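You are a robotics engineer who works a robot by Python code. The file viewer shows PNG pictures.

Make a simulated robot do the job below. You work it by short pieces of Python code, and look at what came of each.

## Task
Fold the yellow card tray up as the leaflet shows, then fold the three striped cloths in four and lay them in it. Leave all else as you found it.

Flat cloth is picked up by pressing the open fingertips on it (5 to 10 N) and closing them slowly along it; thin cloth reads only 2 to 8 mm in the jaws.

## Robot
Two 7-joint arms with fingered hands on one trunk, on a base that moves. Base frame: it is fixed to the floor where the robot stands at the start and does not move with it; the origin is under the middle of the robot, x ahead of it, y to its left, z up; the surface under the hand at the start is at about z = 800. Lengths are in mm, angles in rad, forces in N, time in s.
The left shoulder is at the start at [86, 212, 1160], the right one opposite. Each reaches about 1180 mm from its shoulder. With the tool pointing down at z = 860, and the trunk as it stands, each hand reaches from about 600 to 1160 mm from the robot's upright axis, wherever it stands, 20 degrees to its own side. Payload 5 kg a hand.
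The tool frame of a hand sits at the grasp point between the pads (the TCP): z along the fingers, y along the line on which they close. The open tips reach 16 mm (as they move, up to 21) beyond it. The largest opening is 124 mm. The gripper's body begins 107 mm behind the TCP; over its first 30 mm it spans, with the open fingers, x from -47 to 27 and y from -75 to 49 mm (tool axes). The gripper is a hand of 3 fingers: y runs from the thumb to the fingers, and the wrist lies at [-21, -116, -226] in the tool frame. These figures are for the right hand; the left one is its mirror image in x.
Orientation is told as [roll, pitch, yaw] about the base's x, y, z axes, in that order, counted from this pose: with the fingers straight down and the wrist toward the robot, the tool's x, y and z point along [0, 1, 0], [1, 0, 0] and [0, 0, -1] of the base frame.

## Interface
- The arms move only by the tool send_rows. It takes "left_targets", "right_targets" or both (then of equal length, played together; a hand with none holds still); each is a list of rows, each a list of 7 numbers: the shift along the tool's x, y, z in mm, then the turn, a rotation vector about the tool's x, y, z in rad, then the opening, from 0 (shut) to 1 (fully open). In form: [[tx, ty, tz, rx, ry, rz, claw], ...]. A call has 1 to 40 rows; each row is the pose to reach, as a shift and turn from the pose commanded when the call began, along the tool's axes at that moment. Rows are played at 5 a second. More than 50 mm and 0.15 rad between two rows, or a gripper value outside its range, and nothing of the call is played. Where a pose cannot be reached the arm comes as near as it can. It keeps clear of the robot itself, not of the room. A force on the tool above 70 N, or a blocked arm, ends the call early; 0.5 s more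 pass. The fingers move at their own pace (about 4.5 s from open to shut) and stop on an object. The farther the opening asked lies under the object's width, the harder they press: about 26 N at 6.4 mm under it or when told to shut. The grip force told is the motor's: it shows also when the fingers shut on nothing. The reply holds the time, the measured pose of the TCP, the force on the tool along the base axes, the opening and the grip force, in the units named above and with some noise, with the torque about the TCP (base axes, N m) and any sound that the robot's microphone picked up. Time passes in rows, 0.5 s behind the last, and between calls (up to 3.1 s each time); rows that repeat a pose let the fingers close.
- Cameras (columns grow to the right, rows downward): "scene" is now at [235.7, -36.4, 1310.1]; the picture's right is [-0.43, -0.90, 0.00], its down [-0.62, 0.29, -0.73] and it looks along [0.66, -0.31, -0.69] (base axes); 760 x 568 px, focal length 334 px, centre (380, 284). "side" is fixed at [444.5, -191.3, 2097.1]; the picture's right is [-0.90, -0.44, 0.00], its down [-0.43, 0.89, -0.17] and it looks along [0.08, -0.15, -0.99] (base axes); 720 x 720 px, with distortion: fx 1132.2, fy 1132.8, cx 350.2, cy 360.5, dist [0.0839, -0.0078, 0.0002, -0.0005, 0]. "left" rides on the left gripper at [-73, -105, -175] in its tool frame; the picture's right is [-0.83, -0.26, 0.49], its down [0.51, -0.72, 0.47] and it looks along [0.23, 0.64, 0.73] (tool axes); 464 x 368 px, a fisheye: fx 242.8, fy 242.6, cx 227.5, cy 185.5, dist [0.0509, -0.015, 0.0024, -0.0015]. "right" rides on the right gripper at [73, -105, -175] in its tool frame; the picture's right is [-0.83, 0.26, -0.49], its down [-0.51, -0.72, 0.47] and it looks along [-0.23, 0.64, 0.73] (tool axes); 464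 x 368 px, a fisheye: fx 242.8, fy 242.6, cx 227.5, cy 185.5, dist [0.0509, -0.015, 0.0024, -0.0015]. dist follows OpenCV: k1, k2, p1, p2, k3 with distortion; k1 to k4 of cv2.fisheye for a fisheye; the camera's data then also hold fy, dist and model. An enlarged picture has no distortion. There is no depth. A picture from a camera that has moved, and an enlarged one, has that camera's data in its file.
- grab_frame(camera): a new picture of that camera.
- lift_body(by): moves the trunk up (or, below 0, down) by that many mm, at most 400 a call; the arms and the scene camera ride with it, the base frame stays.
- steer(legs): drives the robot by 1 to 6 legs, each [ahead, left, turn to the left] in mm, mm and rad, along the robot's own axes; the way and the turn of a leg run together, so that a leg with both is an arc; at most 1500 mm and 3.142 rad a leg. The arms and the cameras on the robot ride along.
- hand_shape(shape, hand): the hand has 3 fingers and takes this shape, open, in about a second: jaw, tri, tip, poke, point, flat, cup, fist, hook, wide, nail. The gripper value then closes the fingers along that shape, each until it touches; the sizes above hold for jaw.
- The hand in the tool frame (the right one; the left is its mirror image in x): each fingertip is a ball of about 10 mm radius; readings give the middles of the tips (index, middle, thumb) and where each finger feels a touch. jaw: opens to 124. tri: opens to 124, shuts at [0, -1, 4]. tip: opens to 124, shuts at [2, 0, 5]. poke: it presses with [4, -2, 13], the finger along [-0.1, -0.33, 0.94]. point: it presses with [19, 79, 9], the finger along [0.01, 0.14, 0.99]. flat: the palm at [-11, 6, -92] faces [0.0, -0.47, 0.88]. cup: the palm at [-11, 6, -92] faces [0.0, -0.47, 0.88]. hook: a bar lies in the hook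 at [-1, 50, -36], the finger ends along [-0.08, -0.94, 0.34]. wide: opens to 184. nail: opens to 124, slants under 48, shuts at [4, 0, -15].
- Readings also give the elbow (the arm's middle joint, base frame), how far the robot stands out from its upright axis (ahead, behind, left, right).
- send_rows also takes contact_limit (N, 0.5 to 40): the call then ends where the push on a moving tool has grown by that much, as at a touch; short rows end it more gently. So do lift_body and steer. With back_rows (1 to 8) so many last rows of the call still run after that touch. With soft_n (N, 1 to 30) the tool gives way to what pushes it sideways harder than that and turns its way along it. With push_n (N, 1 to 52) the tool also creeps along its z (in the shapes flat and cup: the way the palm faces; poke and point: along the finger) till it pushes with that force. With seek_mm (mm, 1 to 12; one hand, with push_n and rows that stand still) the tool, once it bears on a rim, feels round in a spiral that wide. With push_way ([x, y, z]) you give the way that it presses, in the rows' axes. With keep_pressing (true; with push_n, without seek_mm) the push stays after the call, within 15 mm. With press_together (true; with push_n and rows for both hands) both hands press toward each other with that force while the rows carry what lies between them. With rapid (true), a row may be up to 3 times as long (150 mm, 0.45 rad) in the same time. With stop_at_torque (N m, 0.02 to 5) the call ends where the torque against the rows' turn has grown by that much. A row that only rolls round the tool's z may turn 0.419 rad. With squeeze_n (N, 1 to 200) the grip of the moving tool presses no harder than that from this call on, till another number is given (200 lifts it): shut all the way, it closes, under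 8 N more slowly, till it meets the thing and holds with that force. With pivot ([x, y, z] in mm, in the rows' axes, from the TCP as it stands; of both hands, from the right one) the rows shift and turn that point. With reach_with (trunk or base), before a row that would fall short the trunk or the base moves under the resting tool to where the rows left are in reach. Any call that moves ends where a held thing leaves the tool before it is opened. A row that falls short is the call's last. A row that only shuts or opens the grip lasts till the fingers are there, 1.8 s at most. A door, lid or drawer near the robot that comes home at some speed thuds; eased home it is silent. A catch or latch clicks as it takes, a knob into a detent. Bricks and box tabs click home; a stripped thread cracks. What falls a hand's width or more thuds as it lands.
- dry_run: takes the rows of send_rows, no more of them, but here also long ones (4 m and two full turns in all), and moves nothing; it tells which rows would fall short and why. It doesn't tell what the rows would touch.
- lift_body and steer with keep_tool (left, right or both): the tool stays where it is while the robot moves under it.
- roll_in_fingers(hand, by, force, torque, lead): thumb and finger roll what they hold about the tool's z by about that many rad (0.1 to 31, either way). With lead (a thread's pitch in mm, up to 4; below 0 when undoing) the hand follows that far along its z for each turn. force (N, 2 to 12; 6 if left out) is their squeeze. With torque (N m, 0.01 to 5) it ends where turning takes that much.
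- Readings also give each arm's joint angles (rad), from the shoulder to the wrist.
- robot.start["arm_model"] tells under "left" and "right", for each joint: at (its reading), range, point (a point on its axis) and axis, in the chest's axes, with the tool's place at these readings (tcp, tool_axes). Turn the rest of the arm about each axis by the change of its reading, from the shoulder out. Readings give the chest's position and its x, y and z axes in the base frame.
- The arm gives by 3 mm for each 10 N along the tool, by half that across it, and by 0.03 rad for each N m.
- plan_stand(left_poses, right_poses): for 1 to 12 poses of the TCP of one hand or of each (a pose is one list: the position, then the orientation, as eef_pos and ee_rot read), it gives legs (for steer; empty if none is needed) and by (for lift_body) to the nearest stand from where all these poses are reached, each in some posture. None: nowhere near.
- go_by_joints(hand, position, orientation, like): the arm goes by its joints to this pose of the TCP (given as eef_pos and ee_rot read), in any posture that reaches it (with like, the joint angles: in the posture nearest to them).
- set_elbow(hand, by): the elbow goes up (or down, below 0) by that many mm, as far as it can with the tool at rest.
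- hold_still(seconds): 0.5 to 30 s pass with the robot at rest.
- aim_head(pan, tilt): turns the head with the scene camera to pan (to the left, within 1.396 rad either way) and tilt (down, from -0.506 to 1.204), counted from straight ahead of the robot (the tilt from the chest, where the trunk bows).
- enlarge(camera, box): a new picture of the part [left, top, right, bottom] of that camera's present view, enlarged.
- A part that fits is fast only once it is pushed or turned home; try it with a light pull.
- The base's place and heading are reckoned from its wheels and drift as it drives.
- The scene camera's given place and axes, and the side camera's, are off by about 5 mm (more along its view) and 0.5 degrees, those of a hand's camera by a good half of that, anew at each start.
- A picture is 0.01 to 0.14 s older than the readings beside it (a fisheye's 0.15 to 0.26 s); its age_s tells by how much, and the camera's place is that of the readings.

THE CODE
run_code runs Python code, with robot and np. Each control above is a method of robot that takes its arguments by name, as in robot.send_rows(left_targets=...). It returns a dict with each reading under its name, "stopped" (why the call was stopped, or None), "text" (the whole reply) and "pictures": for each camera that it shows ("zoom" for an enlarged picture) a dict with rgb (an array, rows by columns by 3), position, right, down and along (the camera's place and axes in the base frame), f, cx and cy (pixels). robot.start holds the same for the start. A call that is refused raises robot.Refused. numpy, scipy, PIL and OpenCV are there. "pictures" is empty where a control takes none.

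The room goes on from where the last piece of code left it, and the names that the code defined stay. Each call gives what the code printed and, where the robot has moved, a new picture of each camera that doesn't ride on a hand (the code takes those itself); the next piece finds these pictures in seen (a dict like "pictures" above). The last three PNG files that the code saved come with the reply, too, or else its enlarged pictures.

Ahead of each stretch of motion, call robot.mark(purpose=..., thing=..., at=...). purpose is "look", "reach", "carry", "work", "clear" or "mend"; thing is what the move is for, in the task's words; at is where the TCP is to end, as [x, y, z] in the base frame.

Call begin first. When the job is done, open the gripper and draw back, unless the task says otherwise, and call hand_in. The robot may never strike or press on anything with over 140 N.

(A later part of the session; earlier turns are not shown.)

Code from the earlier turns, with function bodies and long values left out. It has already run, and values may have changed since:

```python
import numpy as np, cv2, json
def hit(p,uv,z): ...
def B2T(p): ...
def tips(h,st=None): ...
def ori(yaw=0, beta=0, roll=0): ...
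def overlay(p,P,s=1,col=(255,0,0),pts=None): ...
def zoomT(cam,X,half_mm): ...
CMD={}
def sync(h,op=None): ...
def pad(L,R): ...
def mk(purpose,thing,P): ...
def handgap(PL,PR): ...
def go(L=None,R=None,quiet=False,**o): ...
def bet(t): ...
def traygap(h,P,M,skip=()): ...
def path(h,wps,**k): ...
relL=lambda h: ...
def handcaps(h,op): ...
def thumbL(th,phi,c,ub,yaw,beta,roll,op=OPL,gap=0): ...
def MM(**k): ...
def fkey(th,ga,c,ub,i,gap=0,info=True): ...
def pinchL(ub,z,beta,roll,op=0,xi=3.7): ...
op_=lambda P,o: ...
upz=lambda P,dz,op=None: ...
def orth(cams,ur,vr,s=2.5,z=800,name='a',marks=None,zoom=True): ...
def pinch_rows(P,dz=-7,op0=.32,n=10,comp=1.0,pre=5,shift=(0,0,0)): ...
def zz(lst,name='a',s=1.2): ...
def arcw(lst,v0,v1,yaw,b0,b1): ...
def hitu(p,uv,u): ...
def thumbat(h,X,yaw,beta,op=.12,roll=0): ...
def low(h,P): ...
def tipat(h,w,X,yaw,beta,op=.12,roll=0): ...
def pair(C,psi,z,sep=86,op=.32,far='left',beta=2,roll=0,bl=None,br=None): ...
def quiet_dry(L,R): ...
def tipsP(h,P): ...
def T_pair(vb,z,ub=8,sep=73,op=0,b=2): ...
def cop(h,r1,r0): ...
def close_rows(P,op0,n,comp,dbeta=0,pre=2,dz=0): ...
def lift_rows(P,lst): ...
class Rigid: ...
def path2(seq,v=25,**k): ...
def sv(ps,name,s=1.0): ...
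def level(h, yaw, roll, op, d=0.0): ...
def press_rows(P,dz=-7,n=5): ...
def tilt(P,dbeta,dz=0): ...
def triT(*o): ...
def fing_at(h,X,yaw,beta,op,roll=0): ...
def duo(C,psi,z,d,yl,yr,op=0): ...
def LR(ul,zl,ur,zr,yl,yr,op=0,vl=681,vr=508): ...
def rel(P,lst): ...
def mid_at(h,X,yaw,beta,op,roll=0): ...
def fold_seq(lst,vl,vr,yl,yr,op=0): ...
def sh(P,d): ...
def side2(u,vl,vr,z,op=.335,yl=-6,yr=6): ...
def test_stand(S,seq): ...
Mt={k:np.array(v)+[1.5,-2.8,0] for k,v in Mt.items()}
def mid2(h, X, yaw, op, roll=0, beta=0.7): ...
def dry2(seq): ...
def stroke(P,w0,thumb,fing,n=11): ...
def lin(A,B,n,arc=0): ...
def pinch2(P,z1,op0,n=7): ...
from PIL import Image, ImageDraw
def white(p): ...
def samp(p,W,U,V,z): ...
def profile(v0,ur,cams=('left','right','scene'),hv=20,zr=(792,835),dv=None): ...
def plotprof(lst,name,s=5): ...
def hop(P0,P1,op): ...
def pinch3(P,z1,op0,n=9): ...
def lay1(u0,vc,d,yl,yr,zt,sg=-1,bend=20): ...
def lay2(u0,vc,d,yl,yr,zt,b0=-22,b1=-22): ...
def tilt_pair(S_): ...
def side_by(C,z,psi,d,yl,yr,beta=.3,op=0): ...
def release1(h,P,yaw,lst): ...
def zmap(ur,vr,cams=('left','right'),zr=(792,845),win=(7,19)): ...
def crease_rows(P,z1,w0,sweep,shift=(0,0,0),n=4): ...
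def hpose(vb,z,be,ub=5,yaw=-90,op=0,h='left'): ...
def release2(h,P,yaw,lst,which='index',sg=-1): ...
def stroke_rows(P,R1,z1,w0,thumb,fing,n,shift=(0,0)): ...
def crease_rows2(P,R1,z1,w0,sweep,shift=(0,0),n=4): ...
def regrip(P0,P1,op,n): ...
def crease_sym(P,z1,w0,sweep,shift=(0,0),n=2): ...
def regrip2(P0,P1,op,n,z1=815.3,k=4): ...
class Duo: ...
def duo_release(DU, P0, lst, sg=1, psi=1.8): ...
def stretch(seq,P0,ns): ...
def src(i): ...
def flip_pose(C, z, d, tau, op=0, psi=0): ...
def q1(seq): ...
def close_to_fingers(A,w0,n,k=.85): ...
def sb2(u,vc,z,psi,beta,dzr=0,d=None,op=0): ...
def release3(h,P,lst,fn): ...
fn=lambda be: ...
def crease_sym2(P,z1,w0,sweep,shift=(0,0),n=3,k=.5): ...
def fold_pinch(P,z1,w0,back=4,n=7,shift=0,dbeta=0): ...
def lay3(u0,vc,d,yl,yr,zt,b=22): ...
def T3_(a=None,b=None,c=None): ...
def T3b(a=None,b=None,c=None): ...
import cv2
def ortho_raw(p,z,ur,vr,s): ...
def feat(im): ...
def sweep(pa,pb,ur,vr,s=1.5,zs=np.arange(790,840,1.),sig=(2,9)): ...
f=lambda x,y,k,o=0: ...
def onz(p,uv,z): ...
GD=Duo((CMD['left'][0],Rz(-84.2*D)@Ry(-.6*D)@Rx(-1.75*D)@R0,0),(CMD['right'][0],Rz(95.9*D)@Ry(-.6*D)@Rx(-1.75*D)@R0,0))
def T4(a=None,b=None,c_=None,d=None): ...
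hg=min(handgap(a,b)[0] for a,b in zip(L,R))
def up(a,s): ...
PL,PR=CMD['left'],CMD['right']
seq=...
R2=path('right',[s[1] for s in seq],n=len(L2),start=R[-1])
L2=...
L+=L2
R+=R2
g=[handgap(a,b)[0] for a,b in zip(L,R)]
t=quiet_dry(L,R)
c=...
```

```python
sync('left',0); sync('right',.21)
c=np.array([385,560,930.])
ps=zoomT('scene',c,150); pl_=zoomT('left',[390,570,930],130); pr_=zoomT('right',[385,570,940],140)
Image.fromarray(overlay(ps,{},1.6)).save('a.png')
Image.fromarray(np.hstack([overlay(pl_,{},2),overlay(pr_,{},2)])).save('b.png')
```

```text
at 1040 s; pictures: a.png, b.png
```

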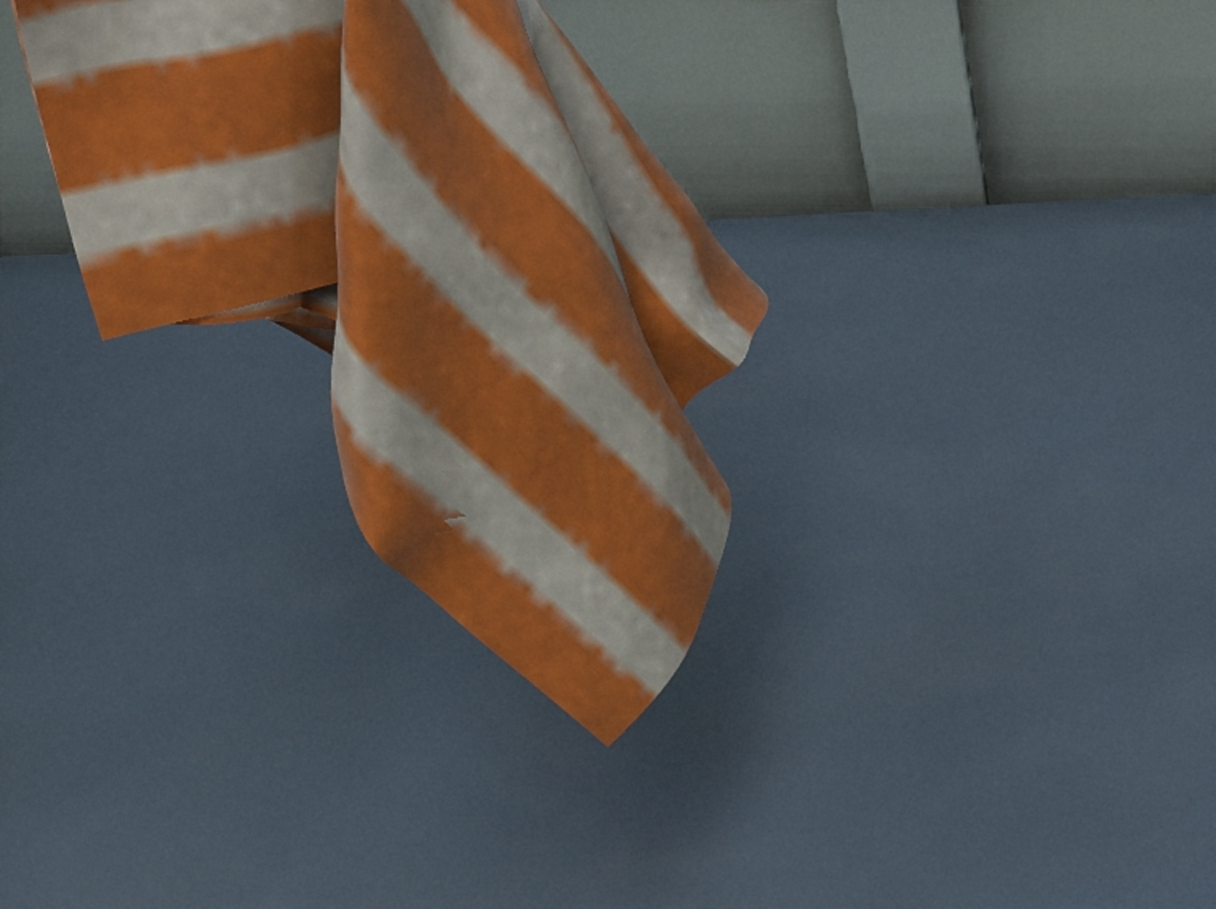

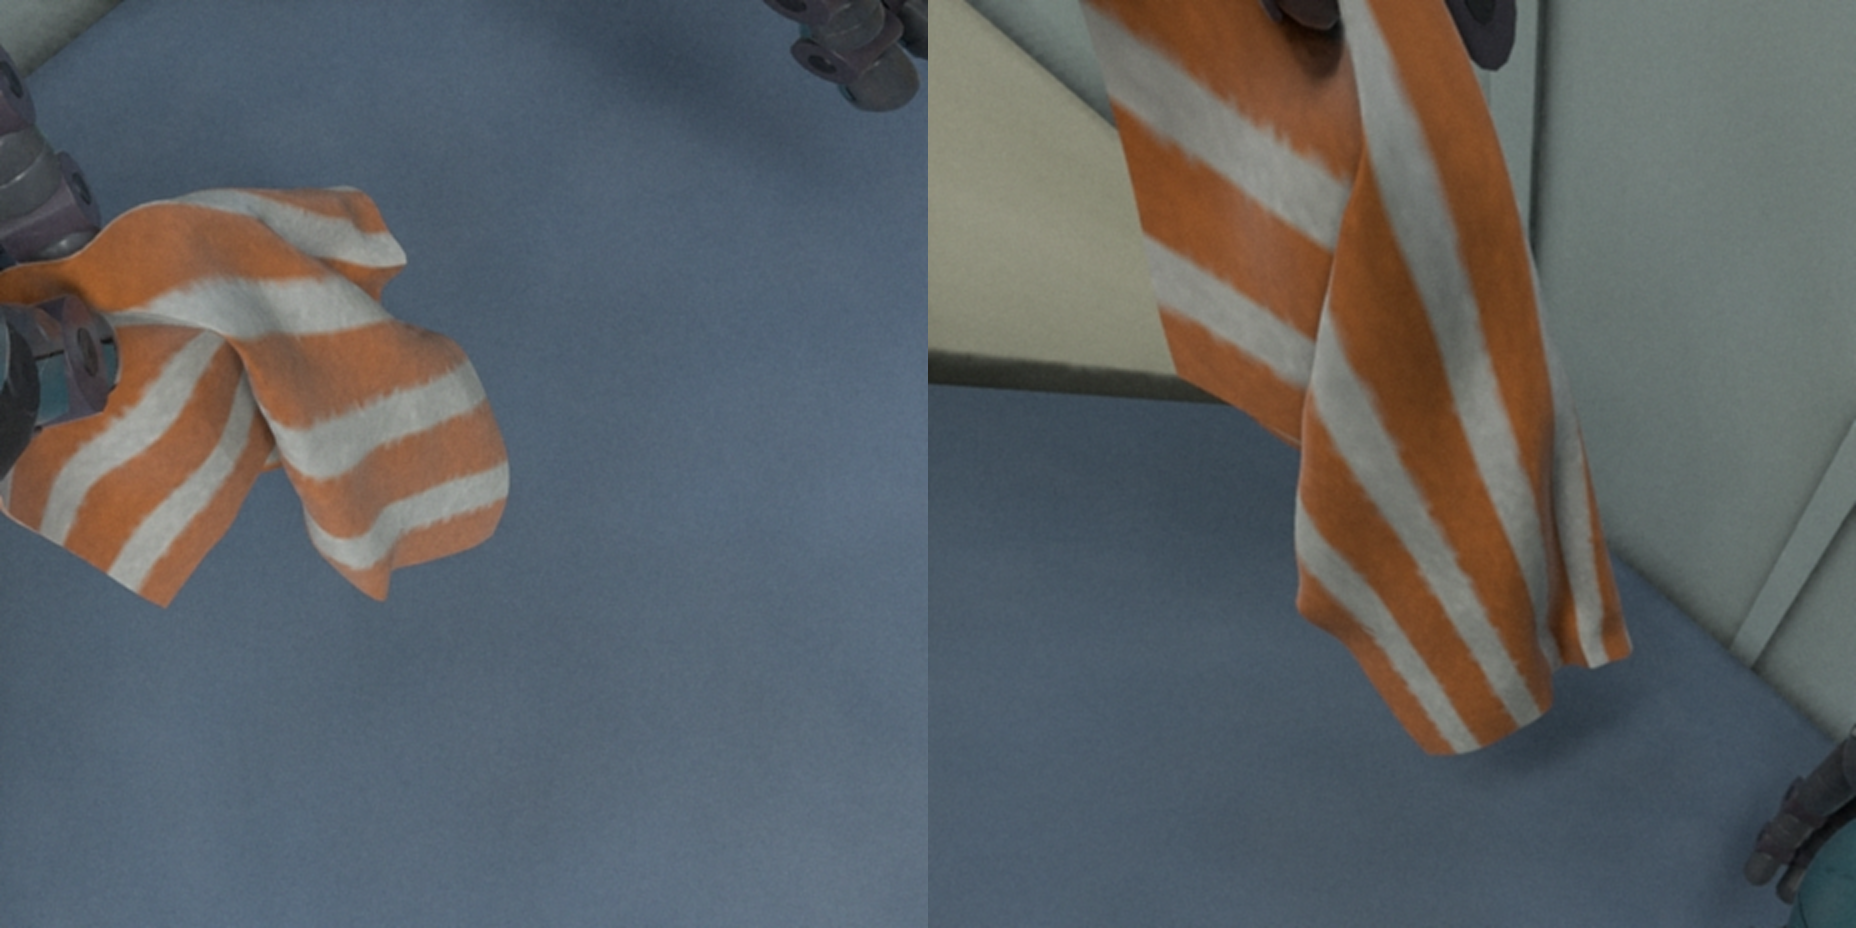

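```python
def T5(a=None,b=None,c_=None):
    o=[]
    if a: o.append((ps,np.array(a)/1.6))
    if b: o.append((pl_,np.array(b)/2))
    if c_: o.append((pr_,np.array([c_[0]-928,c_[1]])/2))
    return triT(*o)
pts={'Acorner':((608,745),(490,540),(1428,752)),'kink':((378,555),(385,600),(1298,607)),'w7a':((657,693),(505,497),(1455,753)),'w7b':((686,650),(507,462),(1478,747)),'w6a':((718,565),(487,402),(1520,728)),'w6b':((731,512),(470,362),(1540,715)),'w4a':((738,366),(406,264),(1592,667)),'w4b':((752,338),(390,232),(1608,660)),'ridge':((768,300),(360,192),(1630,650)),'Bcorner':((104,340),(165,607),(1180,377))}
for k_,v_ in pts.items():
    X,e=T5(*v_); print(k_,X,e,round(np.linalg.norm(X-CMD['left'][0])))
zz([('scene',[360,585,900],50)],'a',1.3)
```

```text
Acorner [349.  569.4 874.6] [1.6, 2.4, 1.7] 211
kink [337.6 602.5 938.7] [1.8, 1.0, 1.9] 149
w7a [354.5 556.6 884. ] [1.4, 1.4, 0.3] 204
w7b [361.4 549.1 890.9] [1.2, 1.1, 0.5] 199
w6a [378.7 541.2 902.1] [1.2, 2.3, 1.3] 189
w6b [389.7 537.7 909.3] [1.2, 1.6, 0.4] 184
w4a [422.7 534.7 929.8] [0.8, 1.2, 1.1] 170
w4b [435.  532.5 930.7] [1.2, 0.4, 1.2] 173
ridge [455.5 531.2 929.9] [1.9, 0.7, 1.7] 181
Bcorner [357.  649.7 981.3] [0.9, 1.2, 0.4] 110
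at 1040 s; pictures: a.png
```

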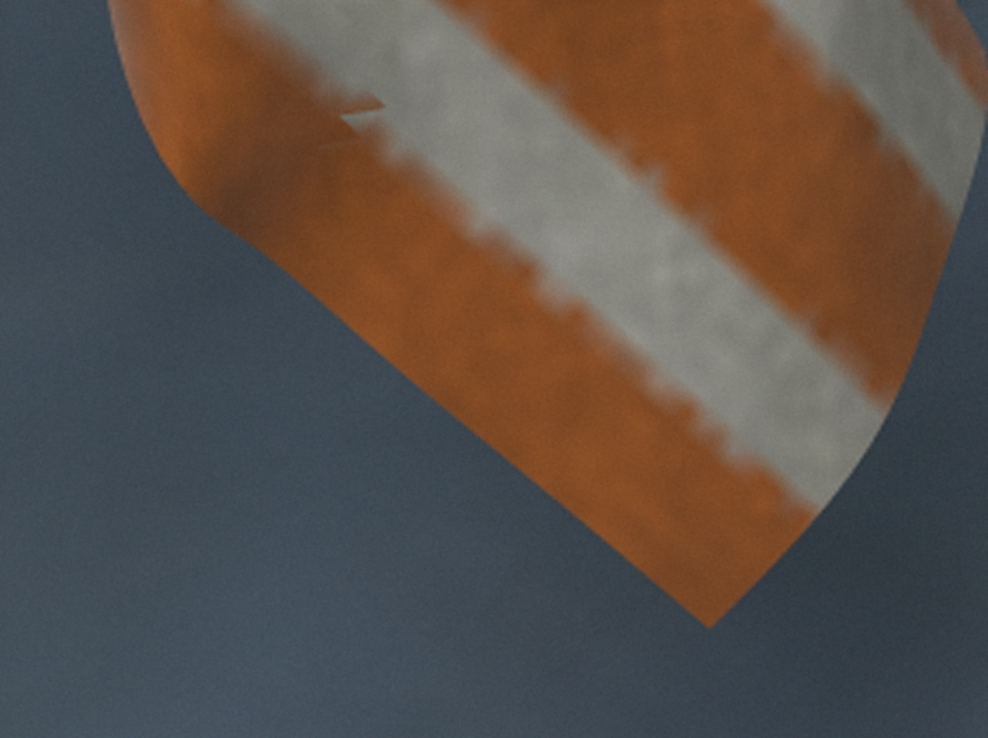

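```python
RL=ori(-8,0,0)
seqL=[(np.array([378,578,1035.]),RL,0),(np.array([375,578,1002.]),RL,0),(np.array([375,612,972.]),RL,0),(np.array([375,665,944.]),RL,0),(np.array([375,712,914.]),RL,0),(np.array([375,745,886.]),RL,0)]
L=path('left',seqL,v=15)
R=[CMD['right']]*6+lin(CMD['right'],(np.array([372,470,900.]),ori(8,.5,0),.21),len(L)-6)
g=[handgap(a,b)[0] for a,b in zip(L,R)]; t=quiet_dry(L,R); print(len(L),len(R),np.round(g),t)
if t.startswith('every') and min(g)>12:
    mk('mend','orange striped cloth',L)
    r=go(L,R)
    c=np.array([385,650,830.])
    zz([('scene',c,190),('left',c,150),('right',c,150)],'a',1.15)
    orth(['scene','left','right'],(250,530),(510,820),s=2.0,z=802,name='b')
```

```text
22 22 [133. 120. 105.  92.  81.  70.  58.  53.  54.  58.  61.  65.  70.  75.  80.  85.  90.  95. 100. 105. 108. 106.] every row is in reach
t 1044.9 stopped None
  left T [374.18 744.73 885.5 ] rpy [-0.29 -0.11 -7.87] F [-0.46 -0.2  -0.2 ] w 4.6 g 25.9 elb [-120. 1003. 1067.]
  right T [372.1  469.82 899.7 ] rpy [-0.52 -0.52  8.  ] F [-0.79  0.32 -0.7 ] w 27.5 g 0.1 elb [  45.   46. 1122.]
   > left joints allow a turn about the tool's z of: [2.967, -2.793]
   > right joints allow a turn about the tool's z of: [2.443, -2.618]
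at 1045 s; pictures: scene, side, a.png, b.png
```

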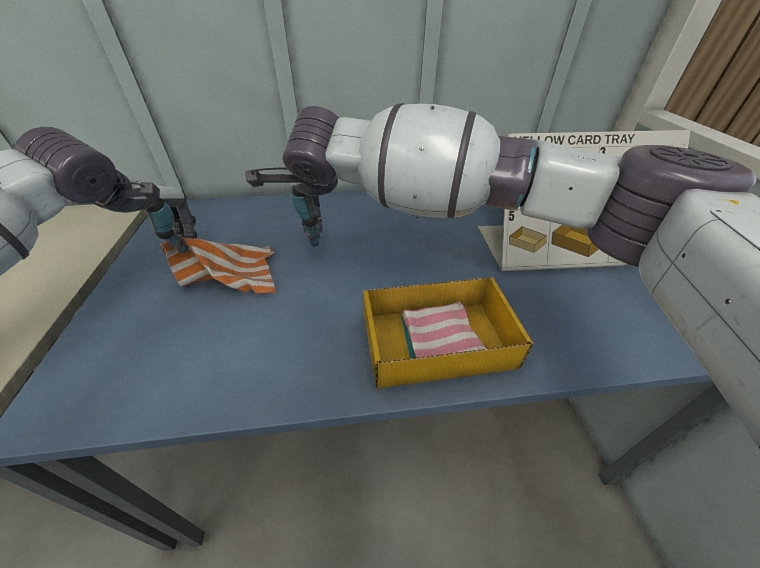

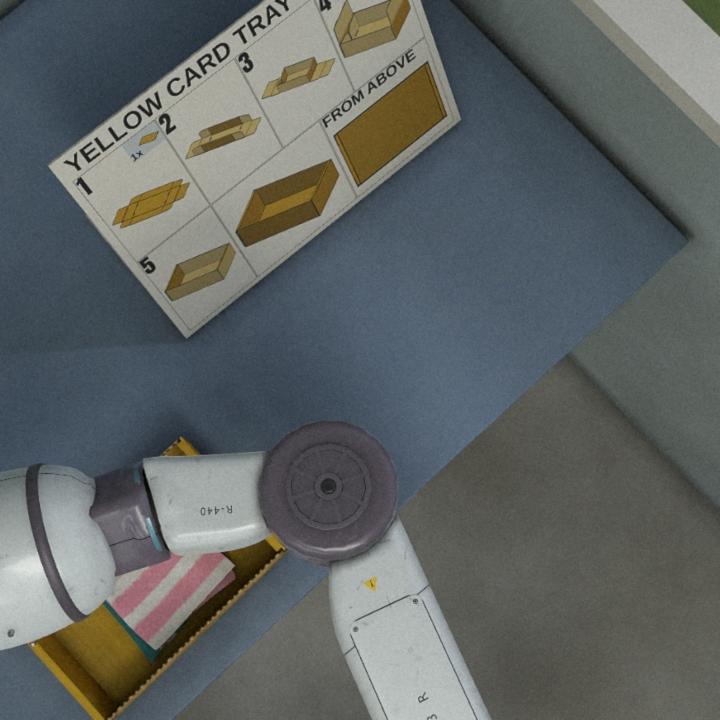

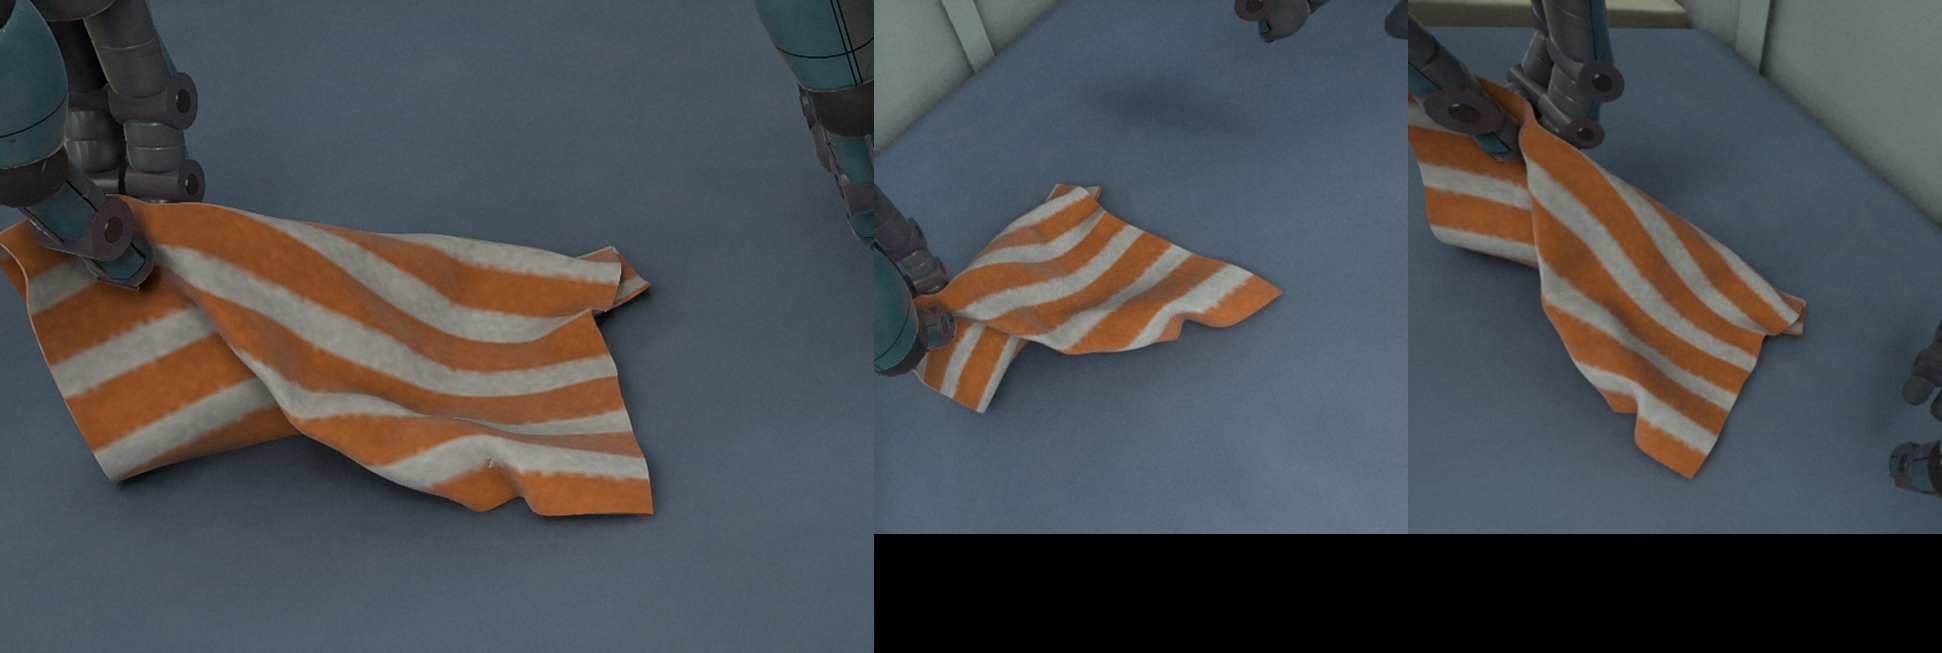

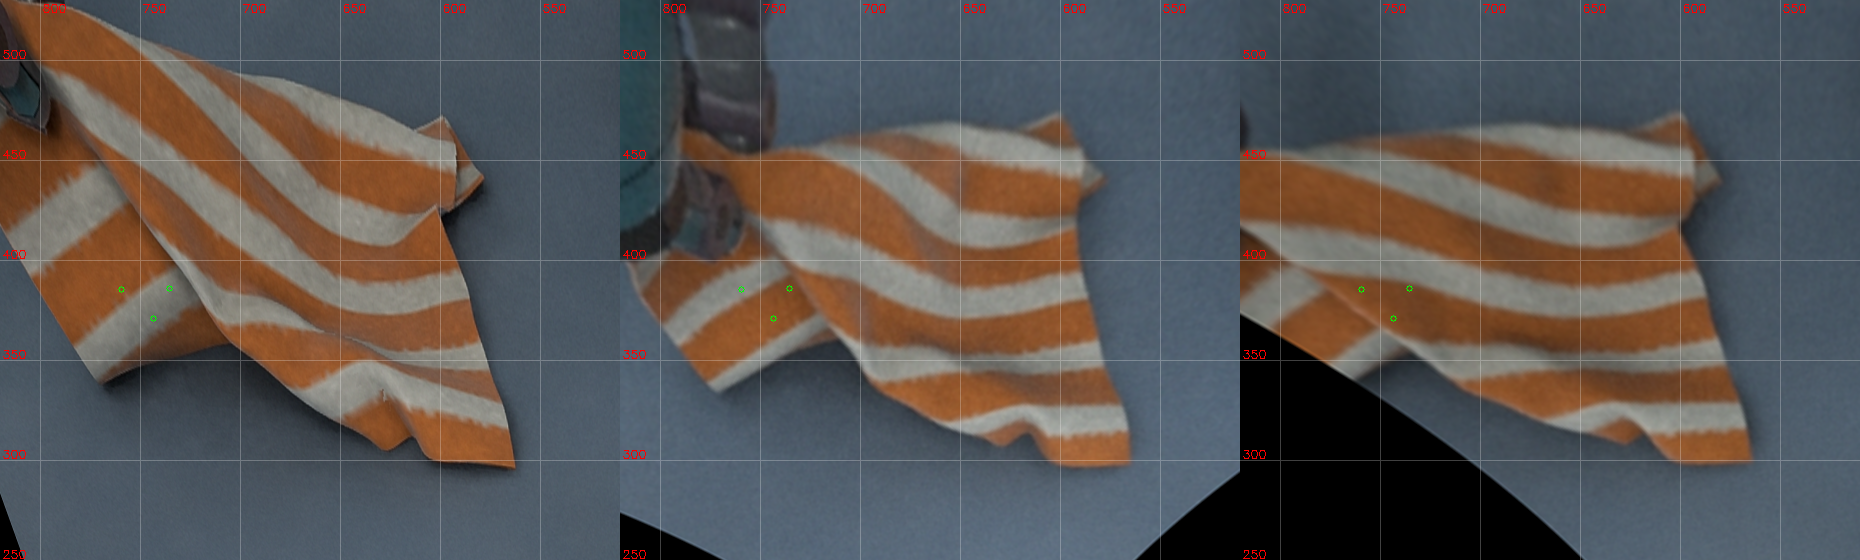

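```python
c=np.array([425,605,805.])
ps=zoomT('scene',c,70); pl_=zoomT('left',c,70); pr_=zoomT('right',c,70)
Image.fromarray(overlay(ps,{},1.6)).save('a.png')
Image.fromarray(np.hstack([overlay(pl_,{},2),overlay(pr_,{},2)])).save('b.png')
```

```text
at 1045 s; pictures: a.png, b.png
```

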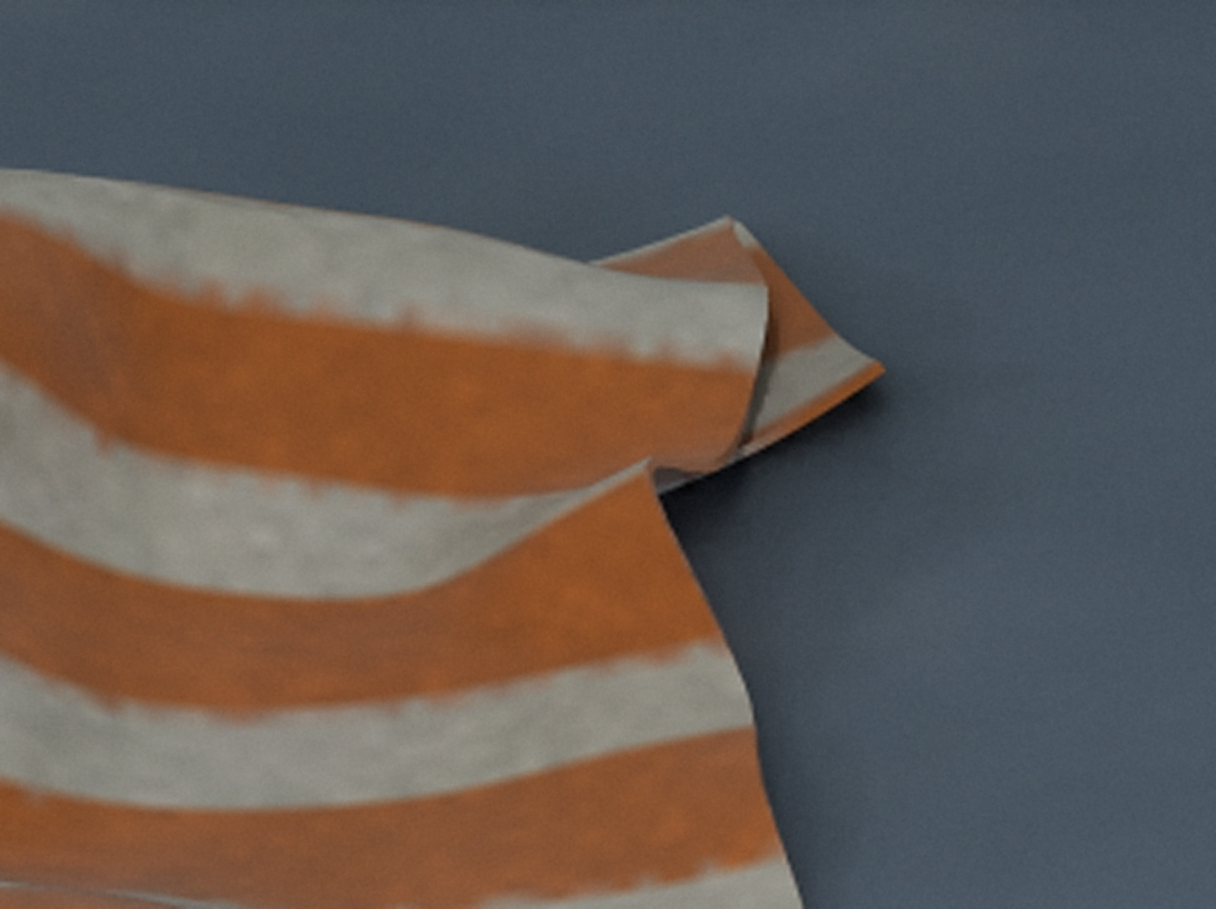

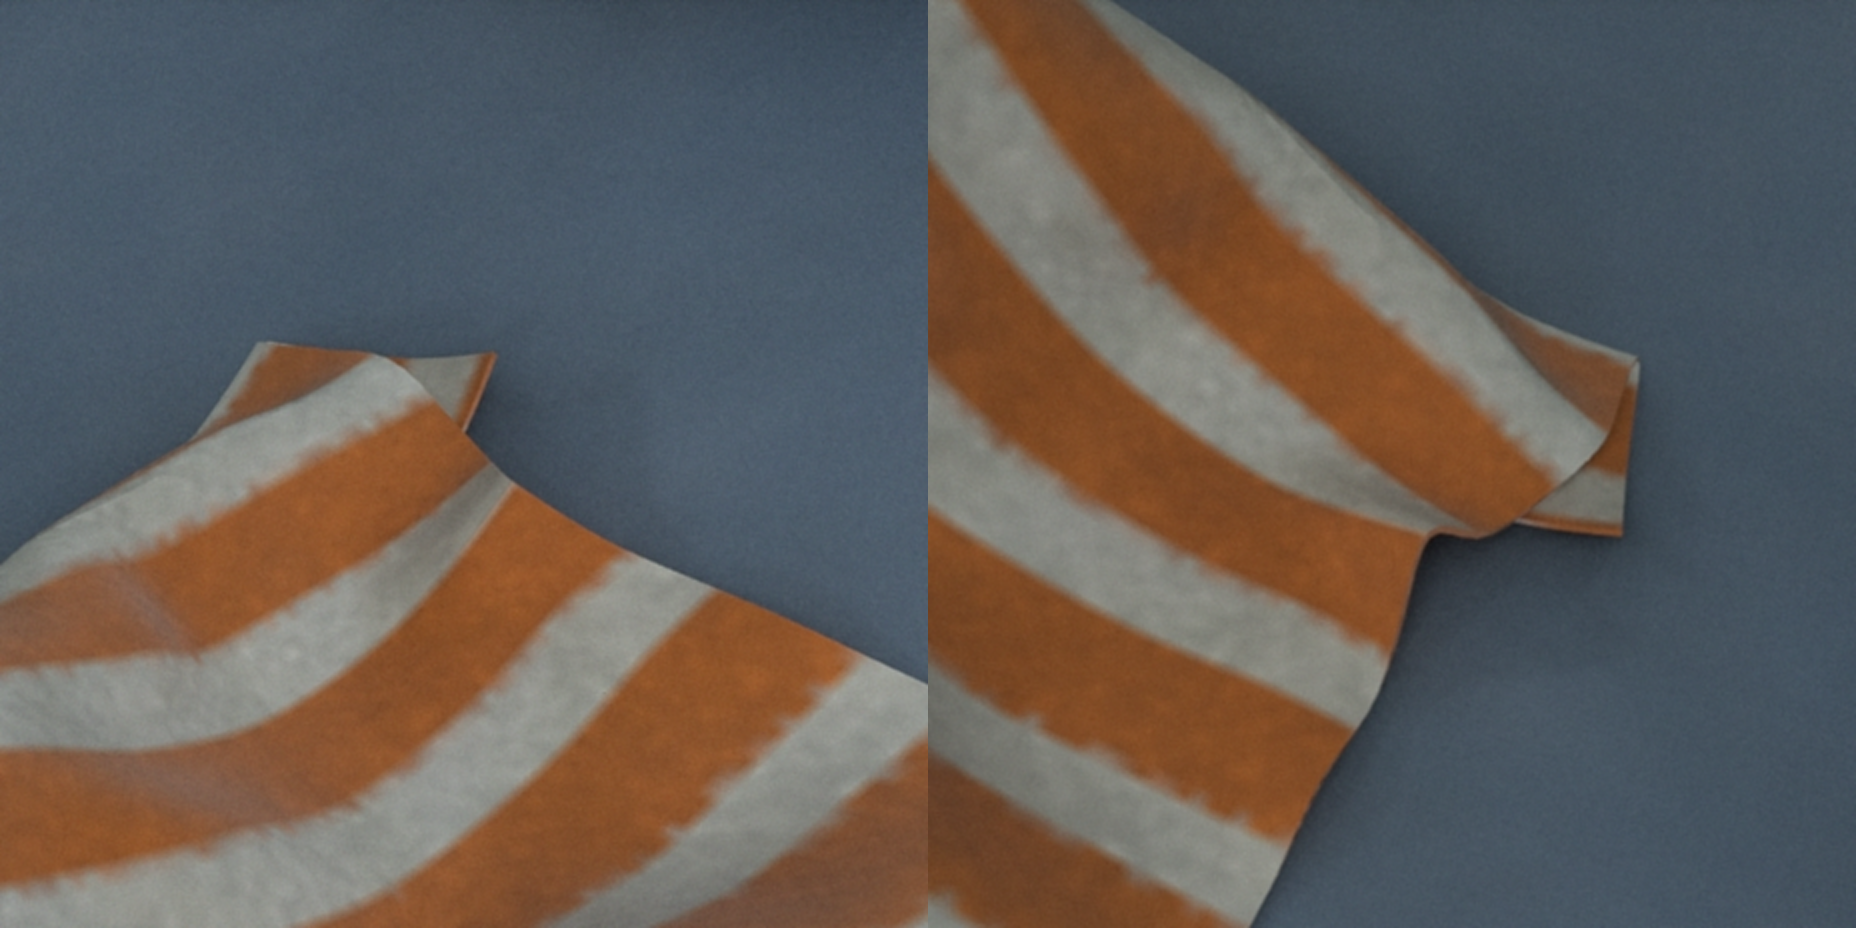

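```python
pts={'col0 edge':((650,459),(514,486),(1428,535)),'w4b':(None,(489,462),(1483,535)),'w3a':((756,370),(432,398),(1556,485)),'w3b':((767,285),(372,354),(1608,435)),'fold':((728,217),(262,343),(1637,356)),'corner':((885,370),(496,354),(1622,537)),'w5b':((718,640),(626,550),(1388,660)),'w5a':((755,725),(718,590),(1355,728)),'w6b':((783,858),(860,657),(1288,842))}
for k_,v_ in pts.items():
    X,e=T5(*v_); print(k_,X,e)
# side edge of the tucked flap
for z in (799,802,806):
    print(z,[B2T(hit(p,np.array(uv)/k_,z)).round(1) for p,uv,k_ in((ps,(662,492),1.6),(ps,(750,455),1.6),(pl_,(467,430),2),(pr_,(1520-928,521),2))])
ur,vr=(360,480),(570,700)
plw=zoomT('left',[420,635,805],90); prw=zoomT('right',[420,635,805],90); psw=zoomT('scene',[420,635,805],90)
Z,C=sweep(psw,prw,ur,vr,s=2,zs=np.arange(795,850,.5),sig=(6,2))
for v in range(595,680,10):
    j=int((vr[1]-v)*2); print(v,[float(Z[int((ur[1]-u)*2),j]) for u in range(370,470,8)])
```

```text
col0 edge [408.3 596.9 815.6] [1.1, 1.4, 0.4]
w4b [419.9 593.5 805.9] [0.7, 0.7]
w3a [436.8 591.  806.2] [0.4, 0.6, 0.7]
w3b [452.  591.3 806.4] [0.3, 0.6, 0.6]
fold [475.4 599.8 799.6] [0.3, 1.1, 1.1]
corner [437.8 577.4 804.1] [0.3, 0.7, 0.5]
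w5b [393.6 590.1 803.1] [0.2, 0.4, 0.2]
w5a [381.  585.7 801.5] [0.5, 1.1, 1.0]
w6b [361.  580.8 800.2] [0.4, 1.1, 1.1]
799 [array([[425.6, 600.8, 799. ]]), array([[431.2, 592. , 799. ]]), array([[431.2, 589.1, 799. ]]), array([[431.8, 592.7, 799. ]])]
802 [array([[421.7, 599.6, 802. ]]), array([[427.2, 590.9, 802. ]]), array([[429.3, 590.2, 802. ]]), array([[429.9, 592.1, 802. ]])]
806 [array([[416.4, 598.1, 806. ]]), array([[421.9, 589.5, 806. ]]), array([[426.7, 591.7, 806. ]]), array([[427.3, 591.2, 806. ]])]
595 [800.5, 800.5, 800.5, 801.5, 811.5, 809.0, 807.5, 808.0, 807.0, 807.0, 847.5, 840.5, 836.0]
605 [800.0, 800.0, 800.5, 801.0, 801.0, 797.0, 809.0, 809.0, 809.0, 849.5, 846.0, 839.0, 830.0]
615 [800.0, 800.0, 801.0, 801.5, 805.0, 805.5, 805.0, 804.5, 812.0, 849.5, 844.5, 836.0, 827.0]
625 [801.0, 801.0, 802.5, 802.5, 802.0, 802.0, 804.5, 805.0, 815.5, 816.0, 845.5, 839.0, 817.5]
635 [803.5, 803.5, 804.0, 804.0, 804.0, 804.0, 809.5, 809.5, 819.0, 849.5, 847.5, 838.5, 821.5]
645 [807.0, 807.0, 807.5, 808.0, 808.0, 808.5, 814.0, 814.0, 823.5, 849.5, 846.5, 839.0, 829.0]
655 [813.5, 815.5, 816.5, 815.5, 816.0, 823.5, 829.5, 834.0, 834.5, 849.5, 845.5, 833.0, 830.0]
665 [833.5, 832.5, 831.0, 829.0, 829.0, 842.0, 841.0, 840.5, 840.5, 849.5, 843.5, 836.0, 831.5]
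675 [843.0, 843.0, 843.0, 846.5, 849.5, 849.5, 848.5, 846.0, 845.5, 849.5, 844.5, 838.5, 834.5]
at 1045 s; pictures: 3037_zoom.png, 3039_zoom.png, 3041_zoom.png
```

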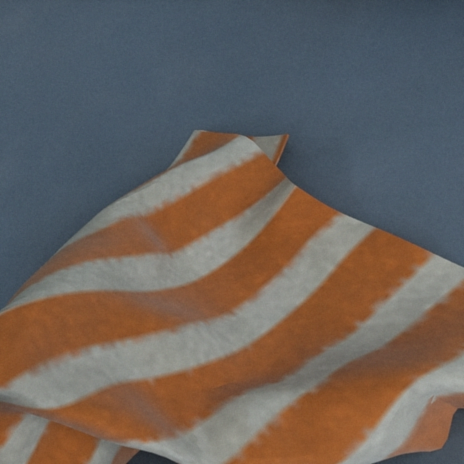

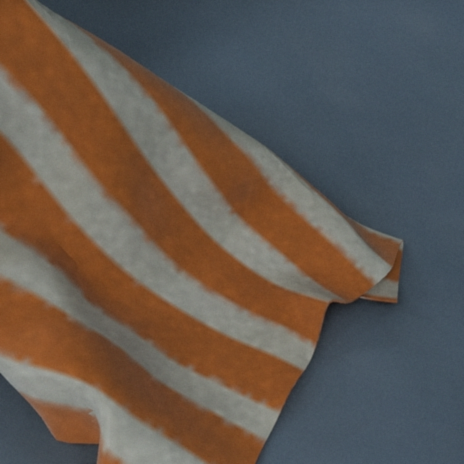

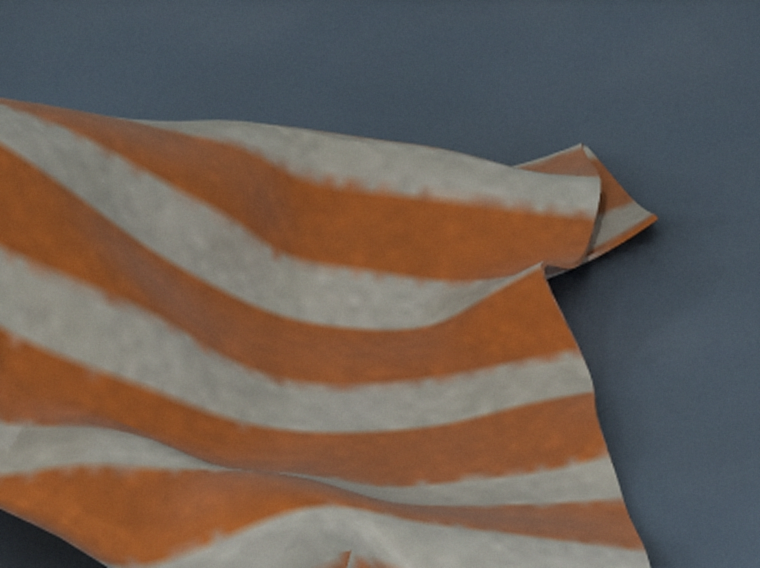

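```python
PR=mid_at('right',[406.8,612,824],4,.6,.185)
print(tipsP('right',PR))
for yl,rl in((-8,0),(-8,-10),(-14,-10),(-8,-18),(-14,-18)):
    PL=(CMD['left'][0],ori(yl,0,rl),0)
    print(yl,rl,handgap(PL,PR),handgap(PL,upz(PR,-14)),handgap(PL,upz(PR,20)))
for d in (180,185):
  for yy,rr in((5,0),(5,4),(8,0),(8,3),(3,6)):
    print(d,yy,rr,handgap((np.array([380,500+d/2,950.]),ori(-yy,.3,-rr),0),(np.array([380,500-d/2,950.]),ori(yy,.3,rr),0)))
```

```text
[array([427.9, 622.2, 823.6]), array([429.8, 598.1, 823.6]), array([385. , 610.5, 824.4])]
-8 0 (np.float64(5.0), 'cam', 'cam') (np.float64(17.9), 'cam', 'cam') (np.float64(-11.8), 'cam', 'cam')
-8 -10 (np.float64(22.9), 'cam', 'cam') (np.float64(34.6), 'cam', 'cam') (np.float64(8.1), 'cam', 'cam')
-14 -10 (np.float64(30.3), 'cam', 'cam') (np.float64(41.0), 'cam', 'cam') (np.float64(17.3), 'cam', 'cam')
-8 -18 (np.float64(42.1), 'cam', 'cam') (np.float64(52.0), 'cam', 'cam') (np.float64(30.1), 'cam', 'cam')
-14 -18 (np.float64(50.3), 'cam', 'cam') (np.float64(59.5), 'cam', 'cam') (np.float64(39.6), 'cam', 'cam')
180 5 0 (np.float64(-2.6), 'cam', 'cam')
180 5 4 (np.float64(24.8), 'cam', 'cam')
180 8 0 (np.float64(10.7), 'cam', 'cam')
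180 8 3 (np.float64(31.1), 'cam', 'cam')
180 3 6 (np.float64(30.3), 'cam', 'cam')
185 5 0 (np.float64(2.4), 'cam', 'cam')
185 5 4 (np.float64(29.8), 'cam', 'cam')
185 8 0 (np.float64(15.7), 'cam', 'cam')
185 8 3 (np.float64(36.1), 'cam', 'cam')
185 3 6 (np.float64(35.3), 'cam', 'cam')
at 1045 s; pictures: none, as the robot has not moved
```

```python
PR=mid_at('right',[406.8,612,824],4,.6,.185)
R=path('right',[(np.array([396,555,862.]),ori(6,.6,0),.19),(np.array([406,602,838.]),ori(4,.6,0),.185),PR],v=16)
PL=(CMD['left'][0]+[0,-3,-3],ori(-12,0,-15),0)
L=lin(CMD['left'],PL,6); L,R=pad(L,R)
g=[handgap(a,b)[0] for a,b in zip(L,R)]; t=quiet_dry(L,R); print(len(L),len(R),np.round(g),t)
if t.startswith('every') and min(g)>12:
    mk('mend','orange striped cloth',R)
    r=go(L,R); sync('right',.185)
    print(np.round(B2T(tips('right')),1))
    c=np.array([410,610,808.])
    zz([('scene',c,70),('left',c,70),('right',c,60)],'a',1.15)
    orth(['scene','left','right'],(340,490),(550,700),s=4,z=803,name='b')
```

```text
13 13 [110. 109. 106. 102.  99.  95.  82.  70.  57.  46.  38.  36.  36.] every row is in reach
t 1047.9 stopped None
  left T [373.79 742.07 883.5 ] rpy [-15.13   0.17 -11.76] F [-0.32 -0.03  0.2 ] w 4.6 g 25.8 elb [-131. 1009. 1053.]
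  right T [407.52 612.72 828.2 ] rpy [-0.34 -0.8   4.11] F [-0.67  0.04 -0.8 ] w 24.6 g 0.0 elb [  68.  201. 1083.]
   > left joints allow a turn about the tool's z of: [1.92, -3.142]
   > right joints allow a turn about the tool's z of: [1.222, -1.745]
[[427.5 621.7 823.6]
 [431.  599.4 823.7]
 [384.4 611.1 825.1]]
at 1048 s; pictures: scene, side, a.png, b.png
```

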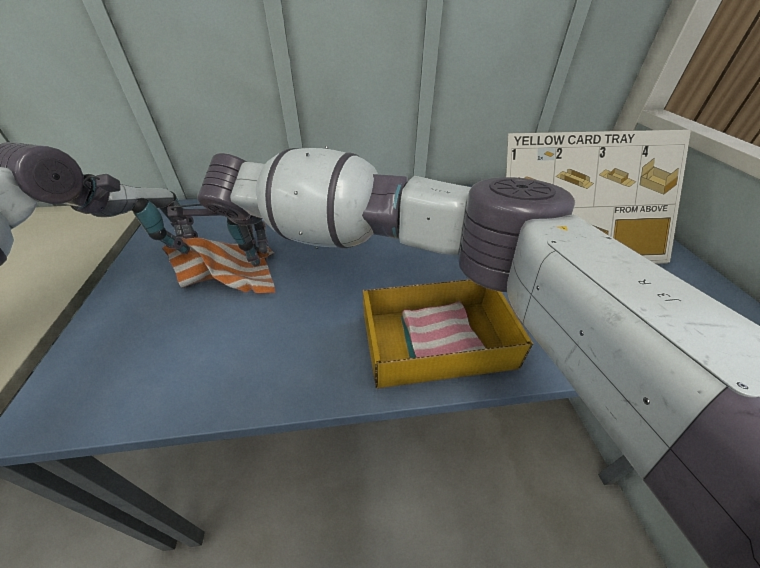

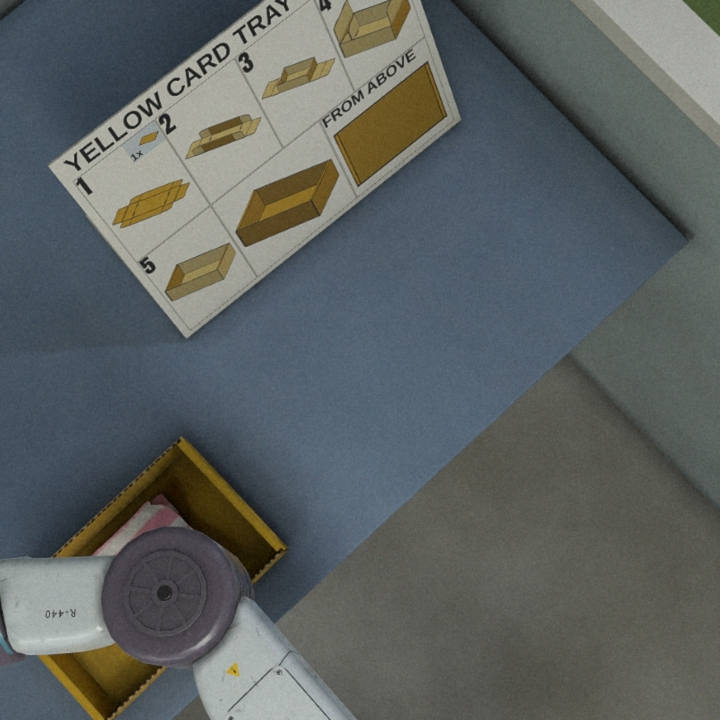

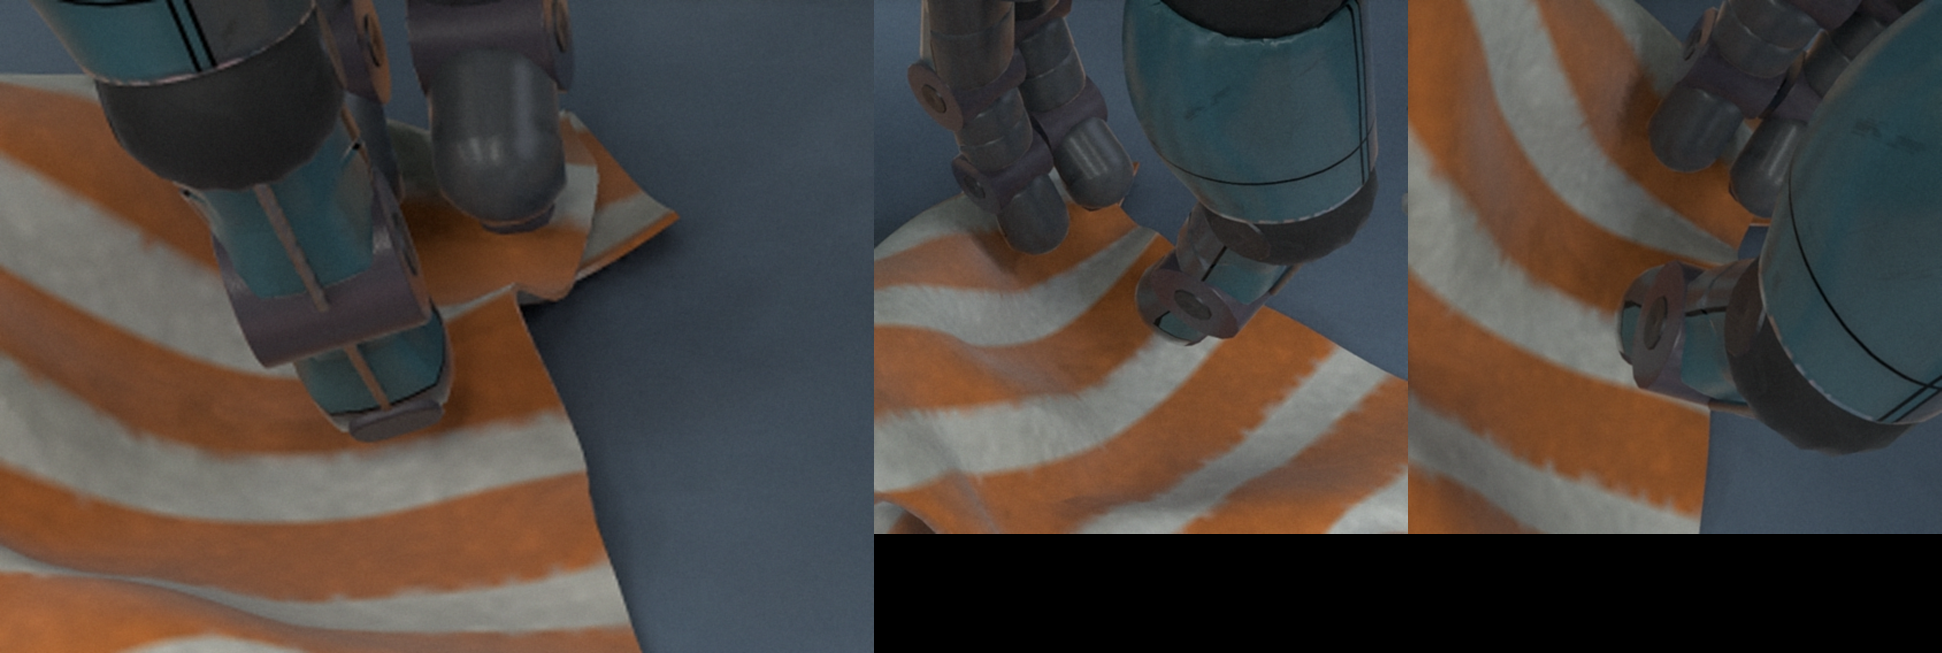

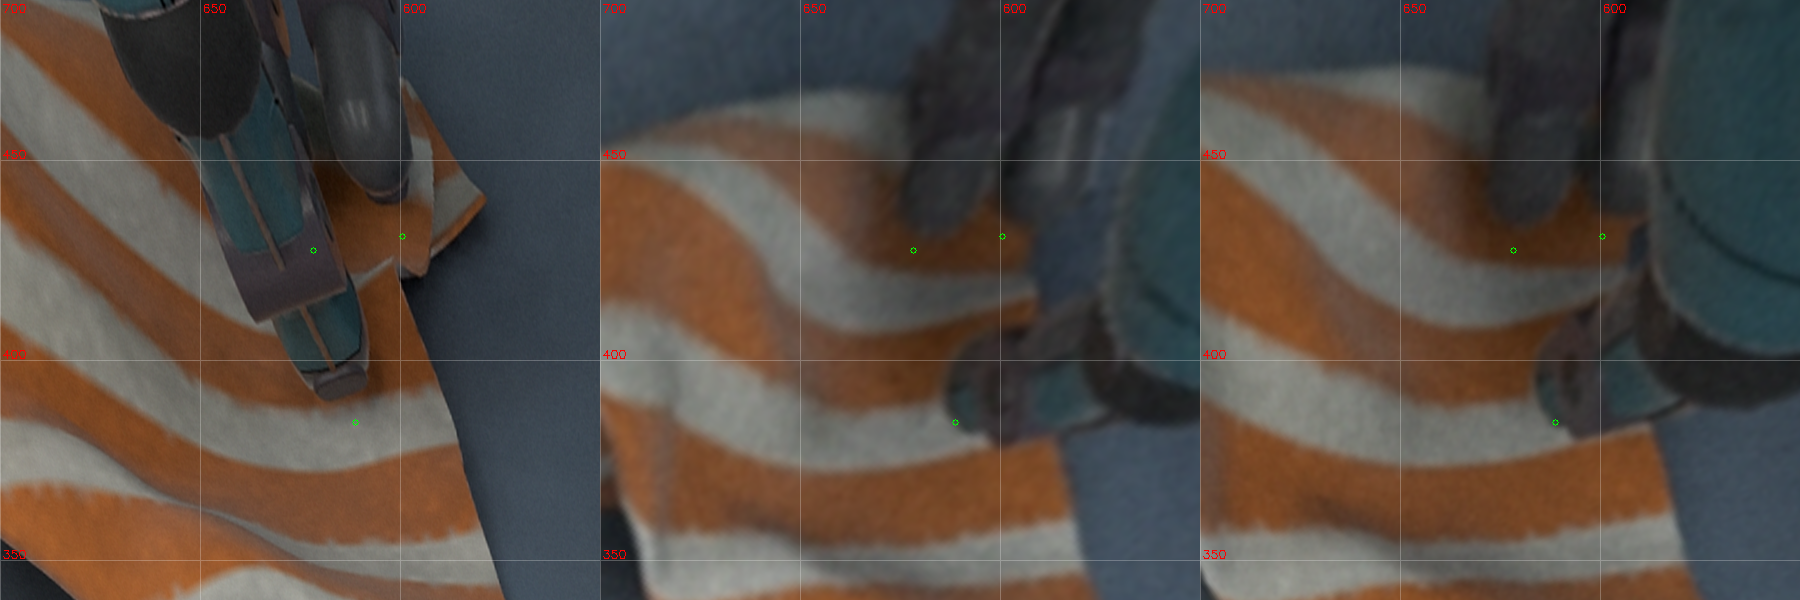

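```python
P=CMD['right']; A=(np.array([P[0][0]+1.3,P[0][1],815.]),ori(4,.6,0),23/124)
R=lin(P,A,3)+[A]+close_to_fingers(A,23,8,k=.8)
print(tipsP('right',R[3]),tipsP('right',R[-1]))
mk('mend','orange striped cloth',R)
r=go(None,R,push_n=7); CMD['right']=op_(CMD['right'],0); print(r['right_fingertips'])
c=np.array([415,610,808.])
zz([('scene',c,70),('left',c,70),('right',c,60)],'a',1.15)
```

```text
[array([429.5, 622.9, 810.4]), array([431.4, 598.8, 810.4]), array([386.6, 611.2, 811.2])] [array([425.1, 622.6, 810.9]), array([426.8, 598.4, 810.9]), array([404.8, 612.4, 811.9])]
t 1051.5 stopped None
  left T [373.41 741.69 884.2 ] rpy [-15.13   0.11 -11.76] F [-0.29 -0.34 -0.1 ] w 4.6 g 25.9 elb [-131. 1008. 1053.]
  right T [415.13 613.47 814.5 ] rpy [ 0.63 -0.63  4.11] F [-2.12 -0.9   8.  ] w 3.8 g 25.9 elb [  67.  207. 1072.]
   > left_mean force: [-0.24, -0.12, -0.02]
   > right_mean force: [-2.24, 0.47, 7.49]
   > right joints allow a turn about the tool's z of: [1.222, -1.571]
[[8.9, 10.1, 4.4], [-15.5, 4.2, 1.5], [1.9, -6.3, 1.4]]
at 1052 s; pictures: scene, side, a.png
```

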